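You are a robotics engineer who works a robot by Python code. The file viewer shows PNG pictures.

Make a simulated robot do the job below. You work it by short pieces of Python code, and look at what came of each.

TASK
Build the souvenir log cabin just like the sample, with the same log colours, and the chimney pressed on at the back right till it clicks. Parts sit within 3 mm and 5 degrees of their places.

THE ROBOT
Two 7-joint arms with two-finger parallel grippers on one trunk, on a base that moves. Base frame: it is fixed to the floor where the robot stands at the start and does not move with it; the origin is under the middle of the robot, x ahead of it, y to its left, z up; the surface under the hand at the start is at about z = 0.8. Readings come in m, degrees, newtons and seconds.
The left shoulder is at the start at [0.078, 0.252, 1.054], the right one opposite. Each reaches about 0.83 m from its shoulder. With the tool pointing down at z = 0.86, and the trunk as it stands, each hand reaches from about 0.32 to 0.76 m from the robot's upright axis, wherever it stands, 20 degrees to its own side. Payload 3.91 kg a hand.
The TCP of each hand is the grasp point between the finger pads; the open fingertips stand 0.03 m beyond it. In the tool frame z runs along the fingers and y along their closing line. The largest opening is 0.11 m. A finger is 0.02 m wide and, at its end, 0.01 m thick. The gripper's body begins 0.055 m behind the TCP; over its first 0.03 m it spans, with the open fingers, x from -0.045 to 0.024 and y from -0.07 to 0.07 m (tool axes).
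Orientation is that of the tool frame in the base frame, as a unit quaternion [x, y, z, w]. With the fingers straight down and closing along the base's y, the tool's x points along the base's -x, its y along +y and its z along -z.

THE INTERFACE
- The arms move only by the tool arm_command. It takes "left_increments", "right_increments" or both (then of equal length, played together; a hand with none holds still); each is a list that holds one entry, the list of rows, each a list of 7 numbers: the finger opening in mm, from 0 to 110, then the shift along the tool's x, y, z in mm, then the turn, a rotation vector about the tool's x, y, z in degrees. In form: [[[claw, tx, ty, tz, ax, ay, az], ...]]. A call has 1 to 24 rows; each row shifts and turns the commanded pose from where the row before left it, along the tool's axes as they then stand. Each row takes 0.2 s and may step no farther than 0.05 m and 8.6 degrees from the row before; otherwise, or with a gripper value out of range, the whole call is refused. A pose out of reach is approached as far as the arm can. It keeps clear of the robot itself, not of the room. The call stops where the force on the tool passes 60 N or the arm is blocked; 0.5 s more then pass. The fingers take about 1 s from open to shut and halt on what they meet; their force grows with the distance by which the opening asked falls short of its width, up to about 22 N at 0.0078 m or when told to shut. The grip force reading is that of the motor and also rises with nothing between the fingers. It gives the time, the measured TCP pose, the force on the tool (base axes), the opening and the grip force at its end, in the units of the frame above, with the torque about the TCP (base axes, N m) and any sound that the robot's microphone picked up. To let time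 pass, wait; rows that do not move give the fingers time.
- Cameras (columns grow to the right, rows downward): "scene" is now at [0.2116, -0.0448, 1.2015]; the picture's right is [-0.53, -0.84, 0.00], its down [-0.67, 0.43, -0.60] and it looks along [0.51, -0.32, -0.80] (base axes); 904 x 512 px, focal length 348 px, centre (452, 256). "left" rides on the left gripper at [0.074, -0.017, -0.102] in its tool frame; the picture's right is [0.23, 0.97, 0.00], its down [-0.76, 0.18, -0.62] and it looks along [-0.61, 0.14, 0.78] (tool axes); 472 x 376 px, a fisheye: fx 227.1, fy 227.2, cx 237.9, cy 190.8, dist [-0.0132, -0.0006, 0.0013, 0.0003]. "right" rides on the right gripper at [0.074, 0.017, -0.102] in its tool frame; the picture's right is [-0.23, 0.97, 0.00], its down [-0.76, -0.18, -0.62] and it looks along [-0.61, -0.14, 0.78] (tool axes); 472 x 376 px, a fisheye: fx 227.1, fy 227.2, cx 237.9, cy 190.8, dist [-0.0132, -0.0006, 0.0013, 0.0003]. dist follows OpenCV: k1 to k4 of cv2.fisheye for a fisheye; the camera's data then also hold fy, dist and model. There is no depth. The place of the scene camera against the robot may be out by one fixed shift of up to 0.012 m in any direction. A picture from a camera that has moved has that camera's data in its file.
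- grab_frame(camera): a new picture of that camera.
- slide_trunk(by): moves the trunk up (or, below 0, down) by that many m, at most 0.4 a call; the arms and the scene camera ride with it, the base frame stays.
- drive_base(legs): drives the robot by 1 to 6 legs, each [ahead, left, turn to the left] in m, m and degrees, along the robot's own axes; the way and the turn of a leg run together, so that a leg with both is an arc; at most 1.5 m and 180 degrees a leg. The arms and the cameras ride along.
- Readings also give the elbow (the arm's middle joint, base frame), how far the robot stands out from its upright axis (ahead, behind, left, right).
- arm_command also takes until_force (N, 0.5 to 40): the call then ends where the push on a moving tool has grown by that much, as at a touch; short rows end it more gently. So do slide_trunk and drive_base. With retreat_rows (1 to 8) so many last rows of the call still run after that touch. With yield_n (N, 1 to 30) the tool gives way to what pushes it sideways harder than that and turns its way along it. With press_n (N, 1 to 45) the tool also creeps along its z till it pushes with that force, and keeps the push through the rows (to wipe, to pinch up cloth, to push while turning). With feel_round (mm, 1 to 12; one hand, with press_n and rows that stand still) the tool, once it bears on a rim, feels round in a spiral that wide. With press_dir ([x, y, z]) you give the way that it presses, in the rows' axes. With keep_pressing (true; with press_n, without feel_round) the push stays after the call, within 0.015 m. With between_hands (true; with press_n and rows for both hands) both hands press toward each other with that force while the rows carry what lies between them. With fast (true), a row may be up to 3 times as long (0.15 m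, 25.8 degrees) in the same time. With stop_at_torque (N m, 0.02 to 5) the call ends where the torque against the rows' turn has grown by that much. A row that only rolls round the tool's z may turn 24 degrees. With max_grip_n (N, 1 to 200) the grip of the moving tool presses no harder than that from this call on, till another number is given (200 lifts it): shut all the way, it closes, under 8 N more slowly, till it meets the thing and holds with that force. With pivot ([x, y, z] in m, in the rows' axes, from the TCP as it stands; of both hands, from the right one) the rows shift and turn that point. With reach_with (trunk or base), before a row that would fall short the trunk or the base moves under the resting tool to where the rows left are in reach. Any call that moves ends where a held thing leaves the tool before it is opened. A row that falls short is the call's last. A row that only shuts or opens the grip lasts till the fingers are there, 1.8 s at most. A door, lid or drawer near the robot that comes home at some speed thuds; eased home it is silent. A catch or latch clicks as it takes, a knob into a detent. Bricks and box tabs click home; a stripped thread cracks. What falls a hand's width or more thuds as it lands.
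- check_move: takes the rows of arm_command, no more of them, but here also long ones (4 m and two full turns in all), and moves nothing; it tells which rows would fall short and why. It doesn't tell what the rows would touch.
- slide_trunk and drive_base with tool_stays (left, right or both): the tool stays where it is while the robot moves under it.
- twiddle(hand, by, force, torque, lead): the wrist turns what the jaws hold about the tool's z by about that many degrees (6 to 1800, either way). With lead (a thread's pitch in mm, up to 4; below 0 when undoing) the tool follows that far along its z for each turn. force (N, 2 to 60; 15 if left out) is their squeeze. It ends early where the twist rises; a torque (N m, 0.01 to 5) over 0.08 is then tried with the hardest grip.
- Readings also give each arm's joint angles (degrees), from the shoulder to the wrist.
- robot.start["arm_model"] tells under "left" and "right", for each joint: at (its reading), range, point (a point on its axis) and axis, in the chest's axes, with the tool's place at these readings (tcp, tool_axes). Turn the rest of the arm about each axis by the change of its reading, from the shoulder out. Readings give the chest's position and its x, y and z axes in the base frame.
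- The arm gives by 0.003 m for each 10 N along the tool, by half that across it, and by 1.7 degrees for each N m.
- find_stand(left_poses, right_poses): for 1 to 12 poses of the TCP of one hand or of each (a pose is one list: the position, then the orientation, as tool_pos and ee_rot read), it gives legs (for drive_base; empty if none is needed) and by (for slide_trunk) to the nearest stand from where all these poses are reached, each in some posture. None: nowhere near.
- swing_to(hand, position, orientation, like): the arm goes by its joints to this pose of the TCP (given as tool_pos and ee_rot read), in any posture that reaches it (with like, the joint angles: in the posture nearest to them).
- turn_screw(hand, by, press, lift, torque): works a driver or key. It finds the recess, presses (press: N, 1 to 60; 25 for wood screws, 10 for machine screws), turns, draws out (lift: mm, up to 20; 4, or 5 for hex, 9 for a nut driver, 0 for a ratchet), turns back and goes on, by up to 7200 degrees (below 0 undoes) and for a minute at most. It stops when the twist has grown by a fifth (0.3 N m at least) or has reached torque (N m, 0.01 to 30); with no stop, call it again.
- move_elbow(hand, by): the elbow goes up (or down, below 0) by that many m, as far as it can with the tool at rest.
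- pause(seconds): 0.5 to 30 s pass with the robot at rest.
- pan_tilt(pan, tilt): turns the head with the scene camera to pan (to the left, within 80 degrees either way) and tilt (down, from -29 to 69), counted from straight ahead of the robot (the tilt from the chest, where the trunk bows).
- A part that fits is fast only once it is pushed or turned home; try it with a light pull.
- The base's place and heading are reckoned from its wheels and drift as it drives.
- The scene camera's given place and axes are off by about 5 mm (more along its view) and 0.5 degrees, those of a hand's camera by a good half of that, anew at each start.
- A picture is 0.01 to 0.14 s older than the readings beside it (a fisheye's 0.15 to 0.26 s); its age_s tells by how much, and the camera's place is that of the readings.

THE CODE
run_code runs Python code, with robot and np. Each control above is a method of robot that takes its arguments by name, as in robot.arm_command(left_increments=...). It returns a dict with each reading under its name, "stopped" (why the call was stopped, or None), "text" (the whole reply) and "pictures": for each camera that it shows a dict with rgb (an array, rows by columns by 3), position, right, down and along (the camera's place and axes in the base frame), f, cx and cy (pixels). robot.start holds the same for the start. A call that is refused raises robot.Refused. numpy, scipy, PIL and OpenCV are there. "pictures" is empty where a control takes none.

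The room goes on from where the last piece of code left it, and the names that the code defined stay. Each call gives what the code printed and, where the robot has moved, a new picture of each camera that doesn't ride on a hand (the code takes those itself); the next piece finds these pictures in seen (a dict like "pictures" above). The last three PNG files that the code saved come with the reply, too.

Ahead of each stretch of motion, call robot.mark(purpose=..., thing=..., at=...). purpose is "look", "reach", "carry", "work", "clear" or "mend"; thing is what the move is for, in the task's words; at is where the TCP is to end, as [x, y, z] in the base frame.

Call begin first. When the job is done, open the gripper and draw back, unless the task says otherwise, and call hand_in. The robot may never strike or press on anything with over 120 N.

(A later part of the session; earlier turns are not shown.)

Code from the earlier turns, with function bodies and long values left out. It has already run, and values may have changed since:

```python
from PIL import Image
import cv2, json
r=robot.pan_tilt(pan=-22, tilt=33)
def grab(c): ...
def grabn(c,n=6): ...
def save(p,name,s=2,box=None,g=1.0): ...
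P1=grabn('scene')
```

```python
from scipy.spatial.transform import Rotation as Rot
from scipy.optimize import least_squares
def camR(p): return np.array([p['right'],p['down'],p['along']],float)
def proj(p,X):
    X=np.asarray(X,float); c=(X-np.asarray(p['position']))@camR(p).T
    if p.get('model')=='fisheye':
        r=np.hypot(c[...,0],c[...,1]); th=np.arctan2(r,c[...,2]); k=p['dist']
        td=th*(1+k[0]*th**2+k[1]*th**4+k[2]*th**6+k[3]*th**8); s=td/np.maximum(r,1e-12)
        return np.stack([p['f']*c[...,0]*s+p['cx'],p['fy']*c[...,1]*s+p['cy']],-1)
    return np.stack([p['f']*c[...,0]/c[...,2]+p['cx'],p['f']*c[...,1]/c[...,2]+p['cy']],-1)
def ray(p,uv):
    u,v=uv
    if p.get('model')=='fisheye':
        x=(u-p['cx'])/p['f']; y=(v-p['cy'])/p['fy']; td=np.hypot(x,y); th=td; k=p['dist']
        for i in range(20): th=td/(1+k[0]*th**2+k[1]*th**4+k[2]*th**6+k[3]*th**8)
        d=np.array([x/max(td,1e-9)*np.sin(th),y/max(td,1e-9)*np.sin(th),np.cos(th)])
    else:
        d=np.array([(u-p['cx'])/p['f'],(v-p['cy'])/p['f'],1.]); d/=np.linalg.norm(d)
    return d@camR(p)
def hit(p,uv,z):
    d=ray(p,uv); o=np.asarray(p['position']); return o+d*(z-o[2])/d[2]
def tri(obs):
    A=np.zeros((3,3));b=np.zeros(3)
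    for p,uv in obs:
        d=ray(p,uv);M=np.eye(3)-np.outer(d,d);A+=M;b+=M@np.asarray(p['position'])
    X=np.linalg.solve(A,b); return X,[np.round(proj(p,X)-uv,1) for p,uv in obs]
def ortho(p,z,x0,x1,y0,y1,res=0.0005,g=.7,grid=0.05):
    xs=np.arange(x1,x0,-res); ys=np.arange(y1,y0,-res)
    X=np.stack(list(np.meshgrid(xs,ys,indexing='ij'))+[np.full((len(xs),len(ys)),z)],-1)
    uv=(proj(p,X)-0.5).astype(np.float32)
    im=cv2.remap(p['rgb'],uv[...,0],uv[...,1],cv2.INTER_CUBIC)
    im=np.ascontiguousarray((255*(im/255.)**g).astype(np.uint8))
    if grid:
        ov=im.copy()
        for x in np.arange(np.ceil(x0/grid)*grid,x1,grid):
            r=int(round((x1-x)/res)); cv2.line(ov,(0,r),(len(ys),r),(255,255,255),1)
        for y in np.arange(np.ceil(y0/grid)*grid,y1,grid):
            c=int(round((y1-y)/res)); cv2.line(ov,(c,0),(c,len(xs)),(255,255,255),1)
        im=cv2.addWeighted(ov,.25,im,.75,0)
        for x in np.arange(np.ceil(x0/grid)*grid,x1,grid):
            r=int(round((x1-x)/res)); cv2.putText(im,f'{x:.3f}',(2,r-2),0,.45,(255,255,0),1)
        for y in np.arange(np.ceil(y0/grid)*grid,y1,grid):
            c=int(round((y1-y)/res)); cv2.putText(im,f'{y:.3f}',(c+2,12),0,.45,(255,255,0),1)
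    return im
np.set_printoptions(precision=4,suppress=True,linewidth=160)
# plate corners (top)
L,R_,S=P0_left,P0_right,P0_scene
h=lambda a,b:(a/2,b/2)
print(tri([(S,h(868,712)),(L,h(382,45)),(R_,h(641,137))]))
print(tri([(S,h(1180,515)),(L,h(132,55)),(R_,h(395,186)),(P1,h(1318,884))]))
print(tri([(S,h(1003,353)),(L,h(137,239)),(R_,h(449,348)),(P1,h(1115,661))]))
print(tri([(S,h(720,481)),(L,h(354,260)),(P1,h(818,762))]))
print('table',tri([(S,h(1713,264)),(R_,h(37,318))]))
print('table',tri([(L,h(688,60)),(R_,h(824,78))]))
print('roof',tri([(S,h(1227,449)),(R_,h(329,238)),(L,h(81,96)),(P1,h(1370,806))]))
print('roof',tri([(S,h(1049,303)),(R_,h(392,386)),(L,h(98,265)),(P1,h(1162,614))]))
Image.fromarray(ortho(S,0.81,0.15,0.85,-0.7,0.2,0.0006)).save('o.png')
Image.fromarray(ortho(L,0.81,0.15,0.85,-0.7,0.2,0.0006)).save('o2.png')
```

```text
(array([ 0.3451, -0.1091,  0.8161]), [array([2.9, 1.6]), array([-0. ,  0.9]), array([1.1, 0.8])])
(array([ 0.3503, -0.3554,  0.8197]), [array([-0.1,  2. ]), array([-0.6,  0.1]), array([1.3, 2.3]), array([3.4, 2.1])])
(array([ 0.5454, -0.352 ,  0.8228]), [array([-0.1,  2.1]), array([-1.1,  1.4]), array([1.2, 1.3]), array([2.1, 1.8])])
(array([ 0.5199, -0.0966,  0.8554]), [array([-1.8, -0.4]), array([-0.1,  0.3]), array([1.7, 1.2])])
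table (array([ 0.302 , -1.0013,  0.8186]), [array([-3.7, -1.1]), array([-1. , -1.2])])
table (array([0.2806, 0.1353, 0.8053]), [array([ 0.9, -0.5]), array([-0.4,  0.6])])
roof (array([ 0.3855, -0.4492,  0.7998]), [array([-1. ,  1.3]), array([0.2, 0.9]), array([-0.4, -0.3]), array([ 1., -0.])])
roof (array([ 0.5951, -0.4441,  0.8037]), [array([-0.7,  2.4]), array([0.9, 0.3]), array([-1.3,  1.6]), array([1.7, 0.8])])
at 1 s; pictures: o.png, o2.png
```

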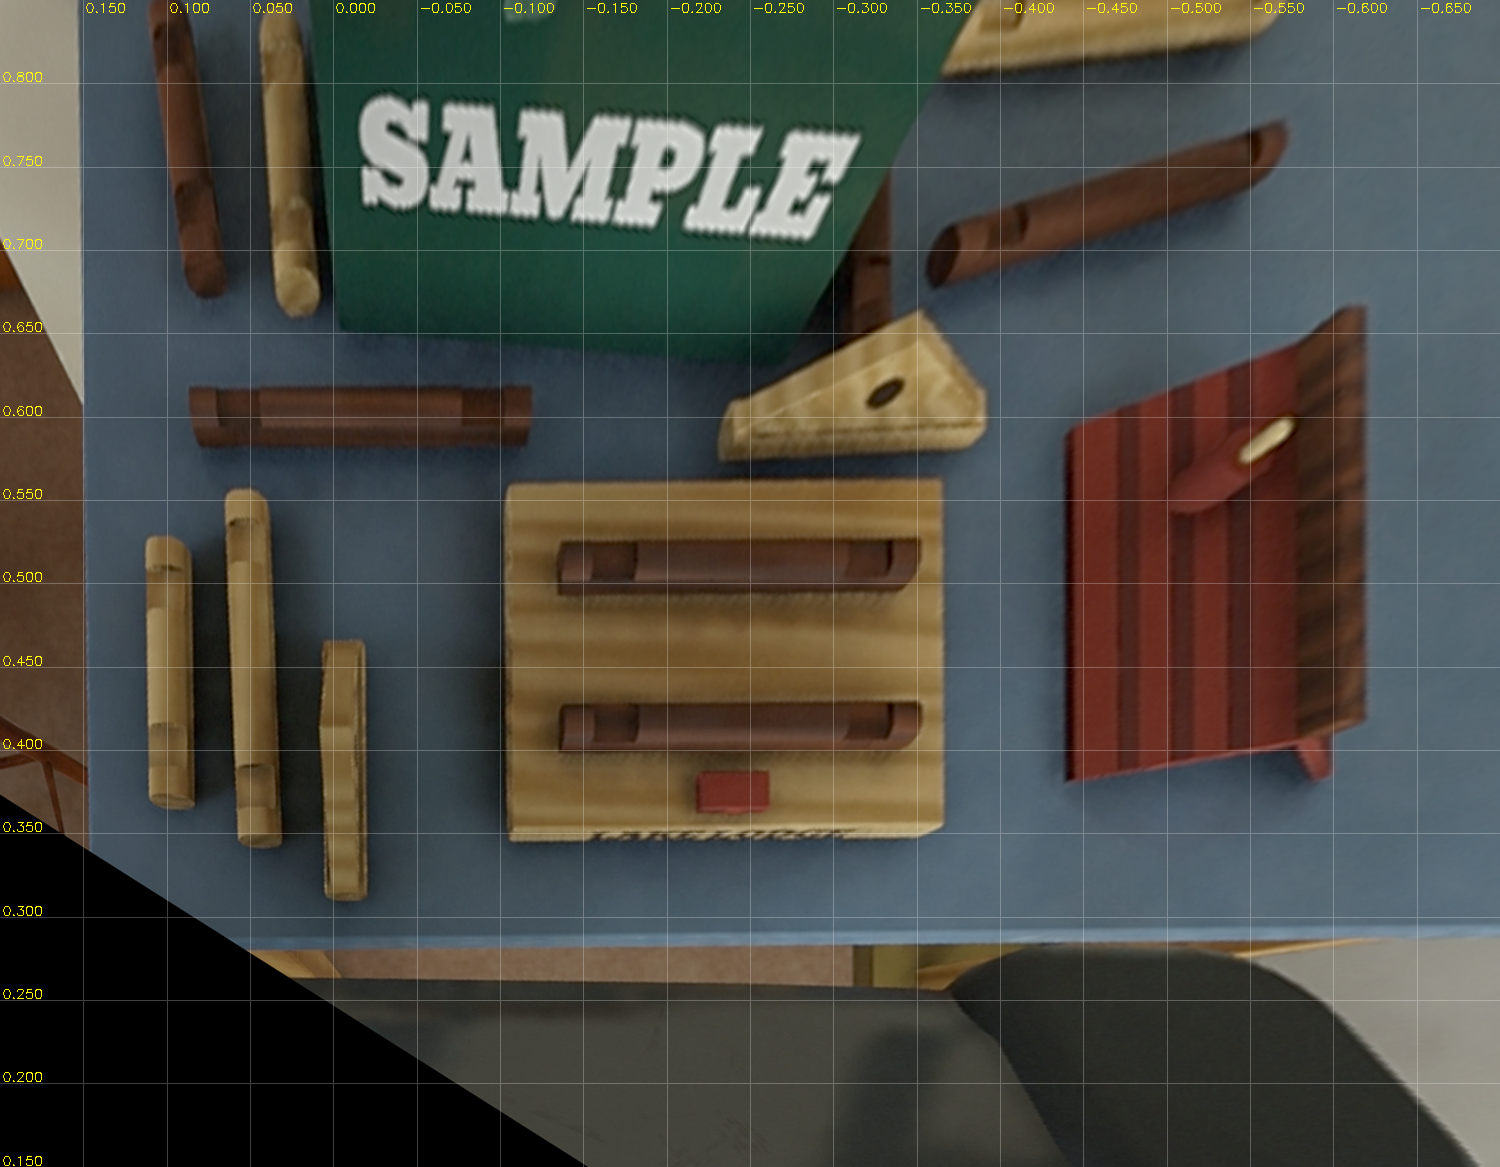

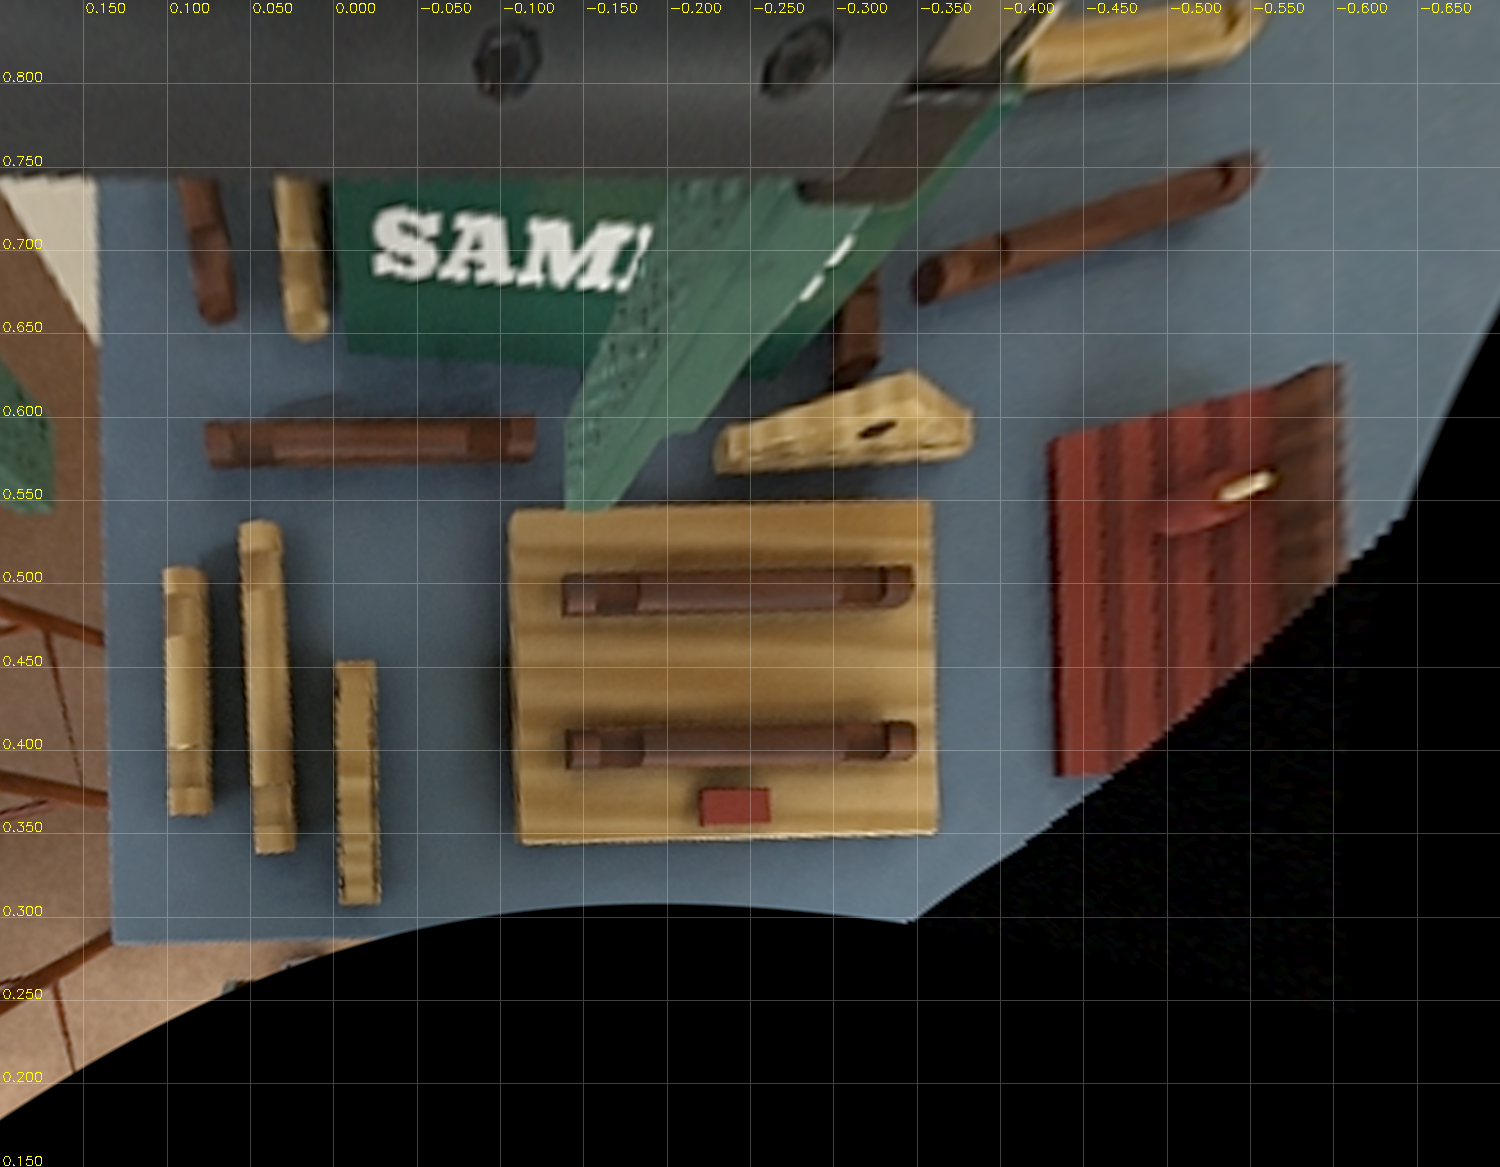

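```python
def hitp(p,uv,n,d0):
    d=ray(p,uv); o=np.asarray(p['position']); n=np.asarray(n,float); return o+d*(d0-o@n)/(d@n)
T=np.array([0.4318,-0.0145,1.0927])
for nm,uv,x in [('tipL',(385,708),0.4318),('tipR',(772,612),0.4318),('railL',(215,412),0.41),('railLb',(245,485),0.415),('railR',(735,350),0.41),('railRb',(742,415),0.415),('blueL',(143,290),0.40),('blueR',(722,240),0.40),('blueRfar',(697,207),0.46),('ringL',(215,90),0.4318),('ringR',(598,88),0.4318)]:
    print(nm,hitp(P1,h(*uv),[1,0,0],x)-T)
for nm,uv in [('FL',(660,703)),('FR',(972,632))]:
    print(nm,hit(P1,h(*uv),0.8))
a=hit(P1,h(660,703),0.8); b=hit(P1,h(972,632),0.8)
n=np.cross(b-a,[0,0,1]); n/=np.linalg.norm(n)
print(hitp(P1,h(615,542),n,a@n),hitp(P1,h(986,481),n,a@n))
print('ridge',hitp(P1,h(910,231),n,a@n+np.sign(n[0])*0.105),'chim',hitp(P1,h(820,185),n,a@n+np.sign(n[0])*0.135))
def q_down(yaw,pitch=0,roll=0):
    R=Rot.from_euler('z',yaw,degrees=True)*Rot.from_quat([0,1,0,0])*Rot.from_euler('y',pitch,degrees=True)*Rot.from_euler('x',roll,degrees=True)
    return R
for hand,pos,yaw in [('left',[0.73,0.08,0.835],5),('left',[0.447,-0.16,0.86],0),('left',[0.447,-0.30,0.86],0),('right',[0.70,-0.31,0.835],0),('right',[0.82,-0.46,0.835],95),('right',[0.82,-0.46,0.835],-85),('right',[0.71,-0.45,0.835],110),('right',[0.71,-0.45,0.835],-70),('left',[0.4,-0.23,0.87],-90),('left',[0.4,-0.23,0.87],90)]:
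    r=robot.find_stand(**{hand+'_poses':[pos+list(q_down(yaw).as_quat())]})
    print(hand,pos,yaw,r['text'] if r else r)
```

```text
tipL [ 0.      0.0691 -0.0266]
tipR [ 0.     -0.0517 -0.0274]
railL [-0.0218  0.0579  0.0804]
railLb [-0.0168  0.0624  0.0612]
railR [-0.0218 -0.0483  0.0791]
railRb [-0.0168 -0.0485  0.0588]
blueL [-0.0318  0.0532  0.1072]
blueR [-0.0318 -0.0473  0.1077]
blueRfar [ 0.0282 -0.0501  0.1051]
ringL [0.     0.0405 0.1361]
ringR [ 0.     -0.029   0.1356]
FL [ 0.6662 -0.0015  0.8   ]
FR [ 0.6461 -0.2711  0.8   ]
[ 0.6662 -0.0013  0.9588] [ 0.6459 -0.2738  0.9576]
ridge [ 0.7527 -0.253   1.1241] chim [ 0.7872 -0.1943  1.1546]
left [0.73, 0.08, 0.835] 5 legs: [[0.15, -0.225, 0.0]]
by: 0.0
left [0.447, -0.16, 0.86] 0 legs: [[0.0, -0.075, 0.0]]
by: 0.0
left [0.447, -0.3, 0.86] 0 legs: [[0.075, -0.15, 0.0]]
by: 0.0
right [0.7, -0.31, 0.835] 0 legs: [[0.0, 0.0, 30.0]]
by: -0.1
right [0.82, -0.46, 0.835] 95 legs: [[0.225, -0.225, 0.0]]
by: 0.0
right [0.82, -0.46, 0.835] -85 legs: [[0.225, -0.225, 0.0]]
by: 0.0
right [0.71, -0.45, 0.835] 110 legs: [[0.15, -0.225, 0.0]]
by: 0.0
right [0.71, -0.45, 0.835] -70 legs: [[0.15, -0.225, 0.0]]
by: 0.0
left [0.4, -0.23, 0.87] -90 legs: [[0.0, -0.075, 0.0]]
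by: 0.0
left [0.4, -0.23, 0.87] 90 legs: [[0.0, -0.075, 0.0]]
by: 0.0
at 1 s; pictures: scene
```

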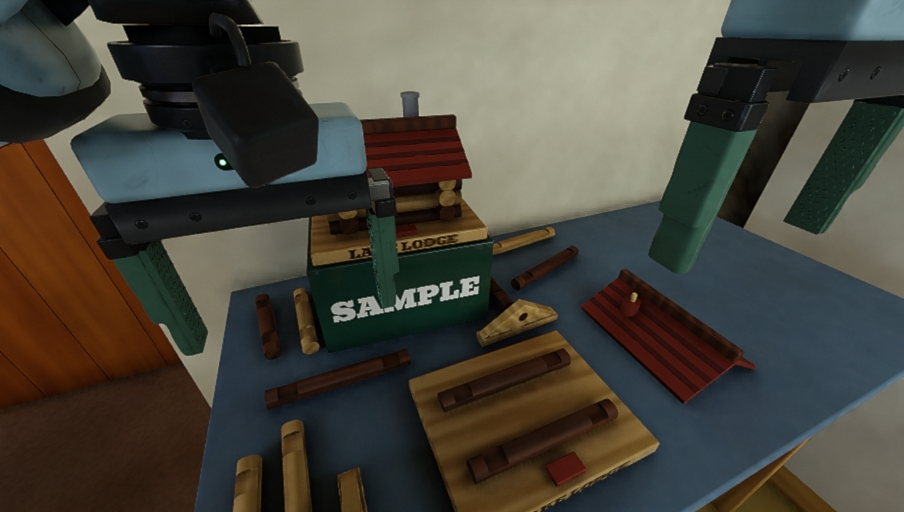

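```python
L=grabn('left');R_=grabn('right')
save(R_,'a.png',4,(0,0,472,200),.6)
save(L,'b.png',4,(0,0,472,200),.6)
im=np.concatenate([np.array(Image.fromarray(S['rgb']).crop((560,200,790,350))),np.array(Image.fromarray(P1['rgb']).crop((674,362,904,512))),np.array(Image.fromarray(S['rgb']).crop((250,362,480,512)))],1)
save(im,'c.png',2.8,None,.5)
for uv in [(500,12),(572,14),(650,6),(697,5),(730,18),(270,165),(220,0),(135,105),(180,215)]:
    print(uv,hit(R_,h(*uv),0),hit(R_,h(*uv),0.45))
```

```text
(500, 12) [ 0.0924 -0.1526  0.    ] [ 0.1525 -0.19    0.45  ]
(572, 14) [0.1265 0.0286 0.    ] [ 0.1744 -0.0738  0.45  ]
(650, 6) [0.1164 0.2477 0.    ] [0.1679 0.0669 0.45  ]
(697, 5) [0.1116 0.3914 0.    ] [0.1648 0.1591 0.45  ]
(730, 18) [ 0.1466  0.4935 -0.    ] [0.1873 0.2246 0.45  ]
(270, 165) [ 0.3221 -0.8786  0.    ] [ 0.2999 -0.6559  0.45  ]
(220, 0) [-0.2312 -0.8616  0.    ] [-0.0551 -0.645   0.45  ]
(135, 105) [-0.0764 -1.2629  0.    ] [ 0.0442 -0.9024  0.45  ]
(180, 215) [ 0.3441 -1.2584  0.    ] [ 0.3141 -0.8996  0.45  ]
at 1 s; pictures: a.png, b.png, c.png
```

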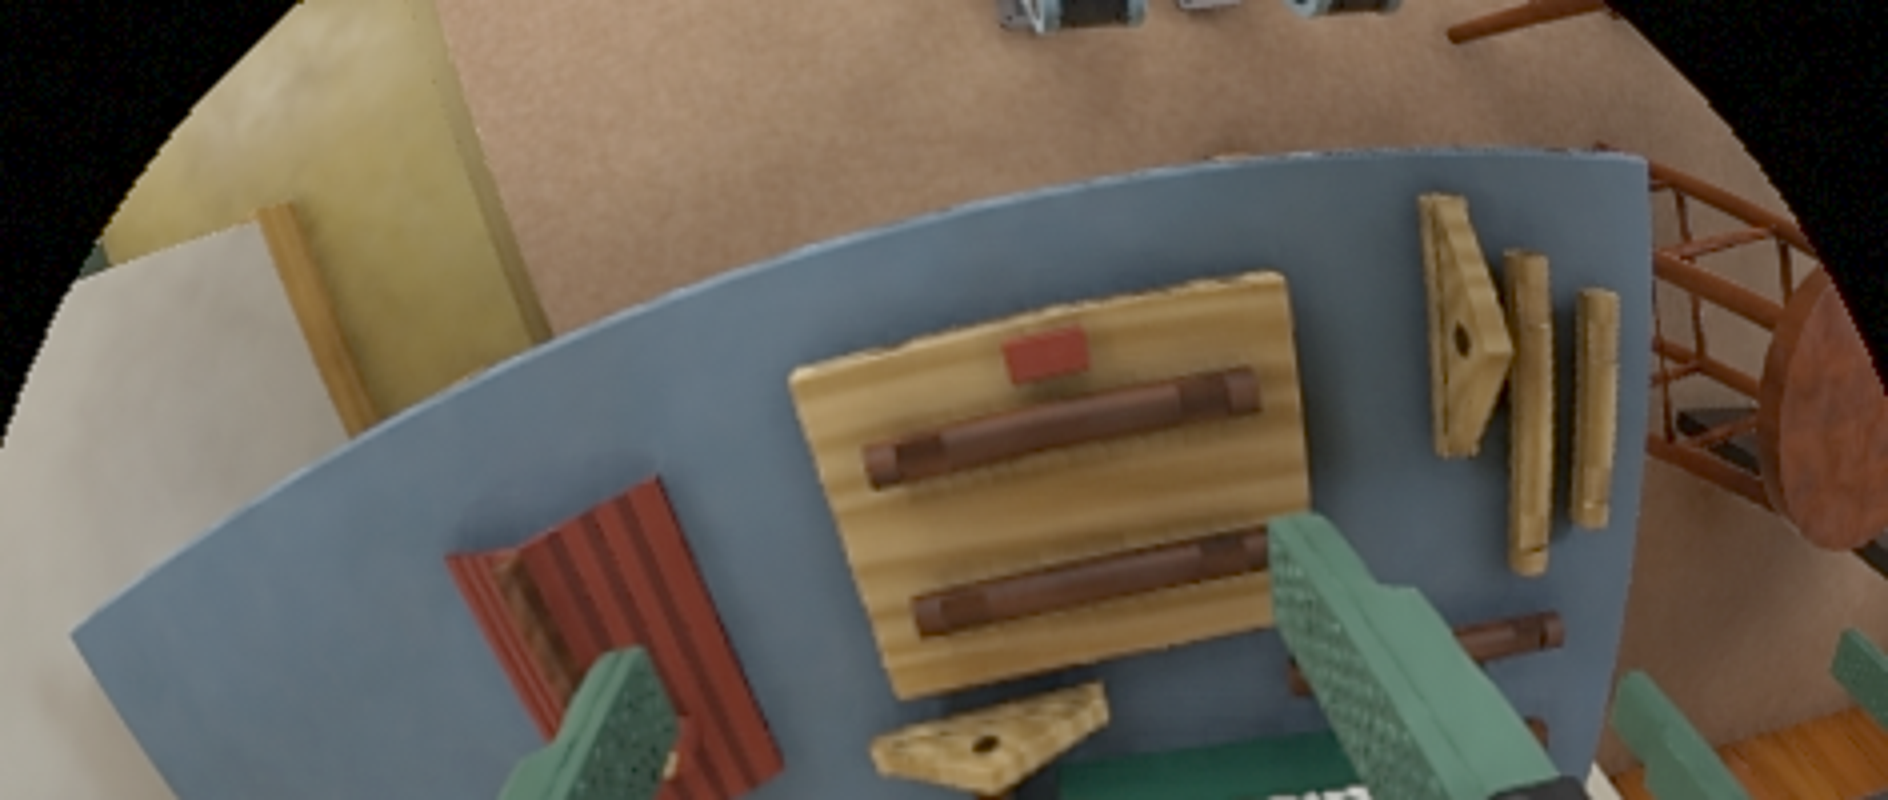

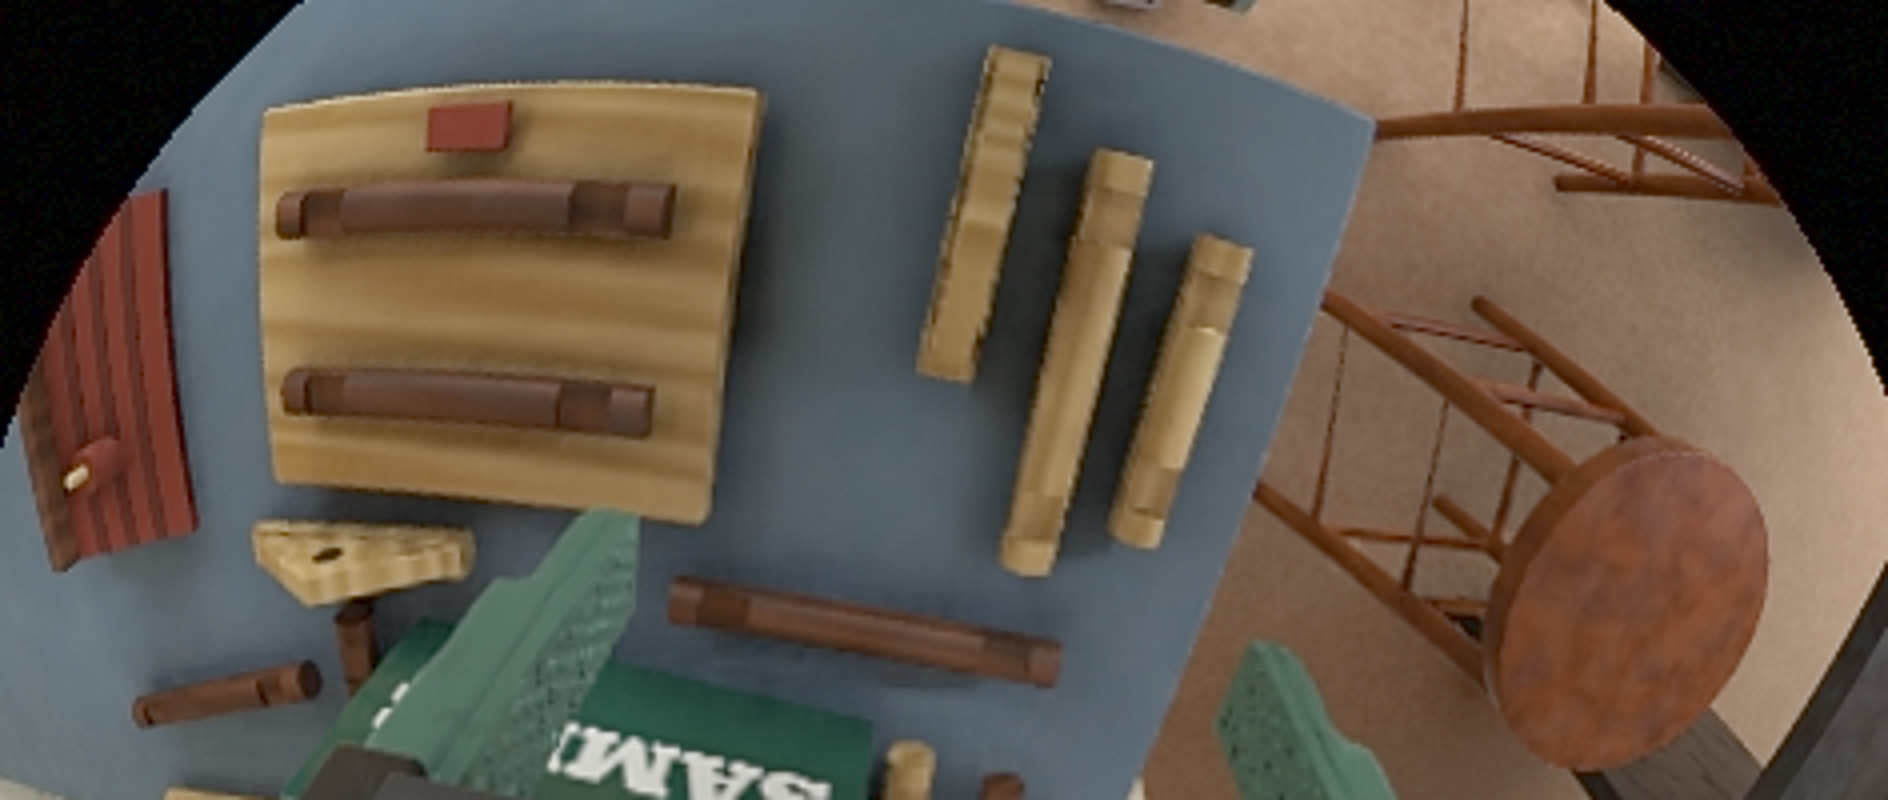

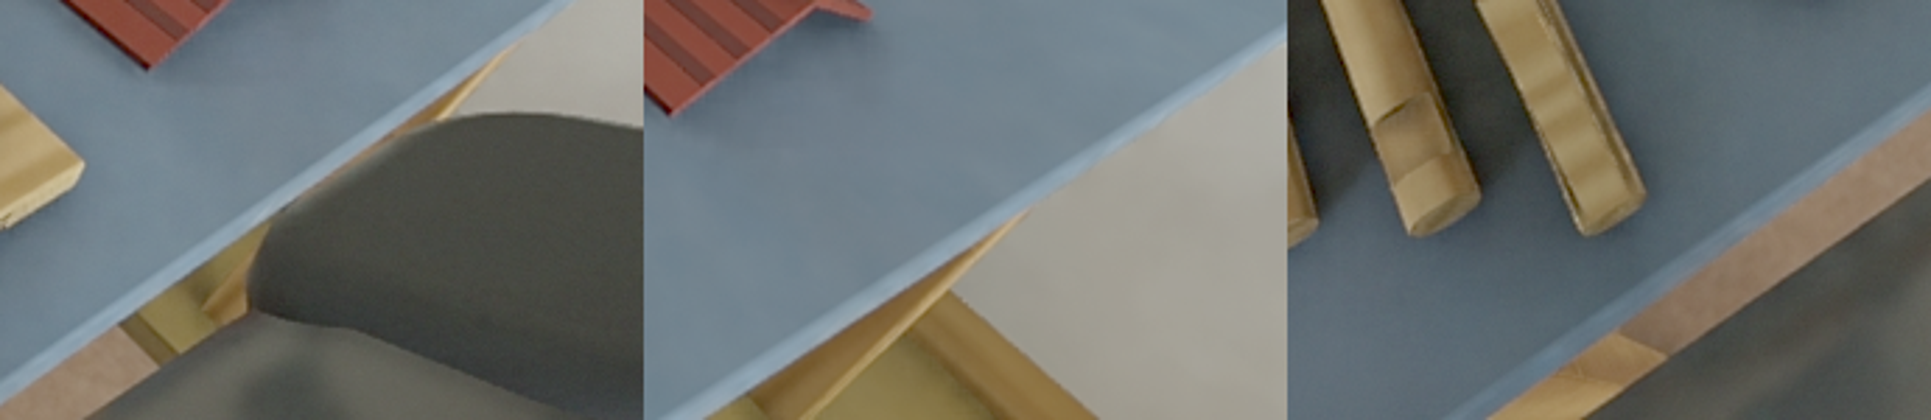

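```python
AM=robot.start['arm_model']
ST=dict(robot.start)
def upd(r):
    for k,v in r.items():
        if k not in('pictures',): ST[k]=v
    return r
def pose(hand): return np.array(ST[hand+'_tool_pos'],float),Rot.from_quat(ST[hand+'_ee_rot'])
def fk(hand,q,chest=None,full=False):
    m=AM[hand]; R=np.eye(3); t=np.zeros(3); pts=[]
    for i in range(7):
        a=np.array(m['axis'][i]); a=a/np.linalg.norm(a); p=np.array(m['point'][i])
        pts.append(R@p+t)
        Ri=Rot.from_rotvec(a*np.radians(q[i]-m['at'][i])).as_matrix()
        t=R@(p-Ri@p)+t; R=R@Ri
    C=np.array(ST['chest axes']).T; c=np.array(ST['chest position']) if chest is None else chest
    P=C@(R@np.array(m['tcp'])+t)+c; Rt=C@R@np.array(m['tool_axes']).T
    if full: return P,Rt,[C@p+c for p in pts]
    return P,Rt
for hd in['left','right']:
    P,Rt,pts=fk(hd,ST[hd+'_joint angles'],full=True); print(P,Rt.round(3).tolist(),np.array(pts))
def ik(hand,P,R,q0,chest=None,w=1e-4):
    rg=np.array(AM[hand]['range']); q0=np.clip(np.array(q0,float),rg[:,0]+1.01,rg[:,1]-1.01)
    def f(q):
        p,r=fk(hand,q,chest); return np.r_[(p-P),0.2*Rot.from_matrix(r@R.as_matrix().T).as_rotvec(),w*np.radians(q-q0)]
    s=least_squares(f,q0,bounds=(rg[:,0]+1,rg[:,1]-1),x_scale=30); return s.x,np.linalg.norm(s.fun[:6])
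def row(P0,R0,P1_,R1,claw):
    return [float(claw)]+list(map(float,R0.inv().apply(P1_-P0)*1000))+list(map(float,(R0.inv()*R1).as_rotvec(degrees=True)))
def chk(hand,wps,shift=np.zeros(3)):
    P,R=pose(hand); rows=[]
    for p,r in wps:
        p=np.array(p)-shift; rows.append(row(P,R,p,r,60)); P,R=p,r
    return robot.check_move(**{hand+'_increments':[rows]})['text']
for sh in [np.array([0.05,-0.23,0]),np.array([0.09,-0.23,0])]:
  print('=====',sh)
  for hand,pos,yaw in [('left',[0.73,0.08,0.835],5),('left',[0.447,-0.16,0.86],0),('left',[0.447,-0.30,0.88],0),('left',[0.38,-0.013,0.85],0),('left',[0.4,-0.23,0.87],-90),('left',[0.4,-0.23,0.87],90),('right',[0.447,-0.30,0.86],0),('right',[0.70,-0.31,0.835],0),('right',[0.815,-0.46,0.835],98),('right',[0.815,-0.46,0.835],-82),('right',[0.4,-0.23,0.87],-90),('right',[0.4,-0.23,0.87],90),('right',[0.447,-0.23,1.03],-90)]:
    print(hand,pos,yaw,chk(hand,[(pos,q_down(yaw))],sh))
print(hit(S,h(737,963),0),hit(S,h(770,980),0))
```

```text
[ 0.4322 -0.0146  1.0915] [[-1.0, -0.0, -0.001], [-0.0, 1.0, -0.001], [0.001, -0.001, -1.0]] [[ 0.0785  0.1818  1.0541]
 [ 0.0785  0.2518  1.0541]
 [ 0.1734  0.2647  1.0825]
 [ 0.3952  0.2667  1.1598]
 [ 0.4265  0.1796  1.2045]
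 [ 0.4323 -0.0145  1.2816]
 [ 0.4323 -0.0145  1.2265]]
[ 0.3337 -0.2751  1.1531] [[-1.0, 0.001, 0.0], [0.001, 1.0, 0.001], [-0.0, 0.001, -1.0]] [[ 0.0785 -0.1822  1.0541]
 [ 0.0785 -0.2522  1.0541]
 [ 0.086  -0.329   1.1175]
 [ 0.1259 -0.4944  1.2794]
 [ 0.2007 -0.434   1.3157]
 [ 0.3336 -0.2752  1.3431]
 [ 0.3337 -0.2752  1.2881]]
===== [ 0.05 -0.23  0.  ]
left [0.73, 0.08, 0.835] 5 every row is in reach
left [0.447, -0.16, 0.86] 0 every row is in reach
left [0.447, -0.3, 0.88] 0 every row is in reach
left [0.38, -0.013, 0.85] 0 every row is in reach
left [0.4, -0.23, 0.87] -90 every row is in reach
left [0.4, -0.23, 0.87] 90 left hand would fall short: row 1 (row 1: joint 1, 7 at its end (1 is at the shoulder); short by 0.008 m and 3.0 degrees; another posture of the arm reaches the last pose; with reach_with the robot looks for a place from which the rows are in reach)
right [0.447, -0.3, 0.86] 0 right hand would fall short: row 1 (row 1: the arm would meet the other arm; short by 0.064 m and 0.0 degrees; the last pose is in reach with the trunk moved by 0.05 m; with reach_with the robot looks for a place from which the rows are in reach)
right [0.7, -0.31, 0.835] 0 right hand would fall short: row 1 (row 1: joint 2 at its end (1 is at the shoulder); short by 0.18 m and 0.0 degrees; another posture of the arm reaches the last pose; with reach_with the robot looks for a place from which the rows are in reach)
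right [0.815, -0.46, 0.835] 98 right hand would fall short: row 1 (row 1: joint 6, 7 at its end (1 is at the shoulder); short by 0.289 m and 53.0 degrees; no clear posture reaches the last pose from here; it does with the base 0.1 m ahead and 0.0 to the left; it does with the tool turned by [4.0, -30.0, 0.0] degrees about the base axes; with reach_with the robot looks for a place from which the rows are in reach)
right [0.815, -0.46, 0.835] -82 right hand would fall short: row 1 (row 1: joint 2 at its end (1 is at the shoulder); short by 0.17 m and 25.0 degrees; no clear posture reaches the last pose from here; it does with the base 0.1 m ahead and 0.0 to the left; it does with the tool turned by [4.0, -30.0, 0.0] degrees about the base axes; with reach_with the robot looks for a place from which the rows are in reach)
right [0.4, -0.23, 0.87] -90 right hand would fall short: row 1 (row 1: joint 2 at its end (1 is at the shoulder); short by 0.144 m and 33.0 degrees; another posture of the arm reaches the last pose; with reach_with the robot looks for a place from which the rows are in reach)
right [0.4, -0.23, 0.87] 90 right hand would fall short: row 1 (row 1: joint 2 at its end (1 is at the shoulder); short by 0.144 m and 33.0 degrees; another posture of the arm reaches the last pose; with reach_with the robot looks for a place from which the rows are in reach)
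right [0.447, -0.23, 1.03] -90 right hand would fall short: row 1 (row 1: joint 2 at its end (1 is at the shoulder); short by 0.121 m and 35.0 degrees; the last pose is in reach with the trunk moved by 0.15 m; with reach_with the robot looks for a place from which the rows are in reach)
===== [ 0.09 -0.23  0.  ]
left [0.73, 0.08, 0.835] 5 every row is in reach
left [0.447, -0.16, 0.86] 0 every row is in reach
left [0.447, -0.3, 0.88] 0 every row is in reach
left [0.38, -0.013, 0.85] 0 left hand would fall short: row 1 (row 1: joint 4 at its end (1 is at the shoulder); short by 0.075 m and 0.0 degrees; the last pose is in reach with the trunk moved by 0.1 m; with reach_with the robot looks for a place from which the rows are in reach)
left [0.4, -0.23, 0.87] -90 every row is in reach
left [0.4, -0.23, 0.87] 90 left hand would fall short: row 1 (row 1: joint 1, 7 at its end (1 is at the shoulder); short by 0.031 m and 11.0 degrees; another posture of the arm reaches the last pose; with reach_with the robot looks for a place from which the rows are in reach)
right [0.447, -0.3, 0.86] 0 right hand would fall short: row 1 (row 1: joint 2 at its end (1 is at the shoulder); short by 0.055 m and 0.0 degrees; another posture of the arm reaches the last pose; with reach_with the robot looks for a place from which the rows are in reach)
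right [0.7, -0.31, 0.835] 0 right hand would fall short: row 1 (row 1: joint 2 at its end (1 is at the shoulder); short by 0.149 m and 0.0 degrees; another posture of the arm reaches the last pose; with reach_with the robot looks for a place from which the rows are in reach)
right [0.815, -0.46, 0.835] 98 right hand would fall short: row 1 (row 1: joint 6, 7 at its end (1 is at the shoulder); short by 0.262 m and 51.0 degrees; the last pose is in reach with the trunk moved by -0.05 m; with reach_with the robot looks for a place from which the rows are in reach)
right [0.815, -0.46, 0.835] -82 right hand would fall short: row 1 (row 1: joint 2 at its end (1 is at the shoulder); short by 0.126 m and 20.0 degrees; the last pose is in reach with the trunk moved by -0.05 m; with reach_with the robot looks for a place from which the rows are in reach)
right [0.4, -0.23, 0.87] -90 right hand would fall short: row 1 (row 1: joint 2 at its end (1 is at the shoulder); short by 0.148 m and 34.0 degrees; another posture of the arm reaches the last pose; with reach_with the robot looks for a place from which the rows are in reach)
right [0.4, -0.23, 0.87] 90 right hand would fall short: row 1 (row 1: joint 2 at its end (1 is at the shoulder); short by 0.148 m and 34.0 degrees; another posture of the arm reaches the last pose; with reach_with the robot looks for a place from which the rows are in reach)
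right [0.447, -0.23, 1.03] -90 right hand would fall short: row 1 (row 1: joint 2 at its end (1 is at the shoulder); short by 0.115 m and 34.0 degrees; the last pose is in reach with the trunk moved by 0.15 m; with reach_with the robot looks for a place from which the rows are in reach)
[0.4166 0.1124 0.    ] [0.3724 0.0809 0.    ]
at 1 s; pictures: scene
```

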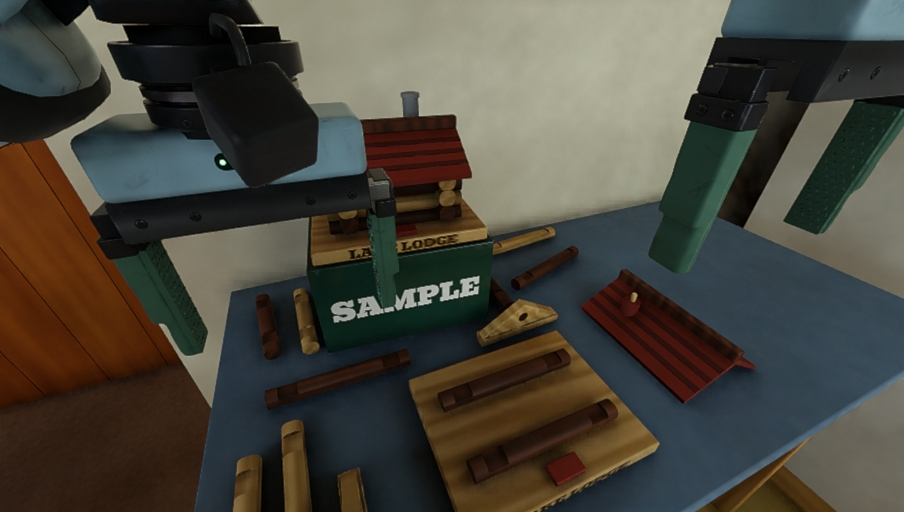

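```python
robot.mark(purpose="reach", thing="stand in front of the cabin's base plate", at=[0.512,-0.2445,1.0927])
r=upd(robot.drive_base(legs=[[0.08,-0.23,0]])); print(r['stopped'])
robot.mark(purpose="look", thing="base plate and loose parts", at=[0.512,-0.2445,1.0927])
r=upd(robot.pan_tilt(pan=-5,tilt=49)); print(r['text'])
P2=grabn('scene');L2=grabn('left');R2=grabn('right')
print({k:v for k,v in P2.items() if k!='rgb'})
save(P2,'a.png',2,None,.7);save(L2,'b.png',3,None,.7);save(R2,'c.png',3,None,.7)
```

```text
None
time_s: 5.4
left_tool_pos: [0.5114, -0.2458, 1.0923]
left_ee_rot: [-0.001, 1.0, 0.0, 0.0]
left_ft_force: [-0.6, -0.4, 0.6]
left_moment: [0.02, 0.02, 0.0]
left_gripper_width: 0.1101
left_finger_force: 0.0
left_joint angles: [139.4, 7.4, -69.8, 89.3, 107.6, -111.6, 88.3]
left_elbow: [0.4751, 0.0349, 1.1599]
right_tool_pos: [0.4149, -0.5054, 1.152]
right_ee_rot: [-0.001, 1.0, 0.0, 0.0]
right_ft_force: [0.1, -0.4, 0.1]
right_moment: [0.04, -0.01, -0.04]
right_gripper_width: 0.1101
right_finger_force: 0.1
right_joint angles: [26.0, 129.7, 46.2, 117.0, -38.2, 97.5, -129.9]
right_elbow: [0.2046, -0.7234, 1.2804]
trunk travel left (down, up): [-0.317, 0.198]
robot x, y, heading: [0.0775, -0.2329, 0.0]
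stands out: [0.487, 0.313, 0.333, 0.573]
chest position: [0.1414, -0.2321, 1.065]
chest axes: [[0.8414, 0.0018, -0.5404], [-0.0021, 1.0, 0.0], [0.5404, 0.0011, 0.8414]]
head pan, tilt: [-5.1, 49.0]
{'position': array([ 0.3087, -0.2395,  1.2073]), 'right': array([-0.0865, -0.9963,  0.    ]), 'down': array([-0.7522,  0.0653, -0.6557]), 'along': array([ 0.6533, -0.0567, -0.755 ]), 'f': 348.3, 'cx': 452.0, 'cy': 256.0, 'age_s': 0.042}
at 5 s; pictures: scene, a.png, b.png, c.png
```

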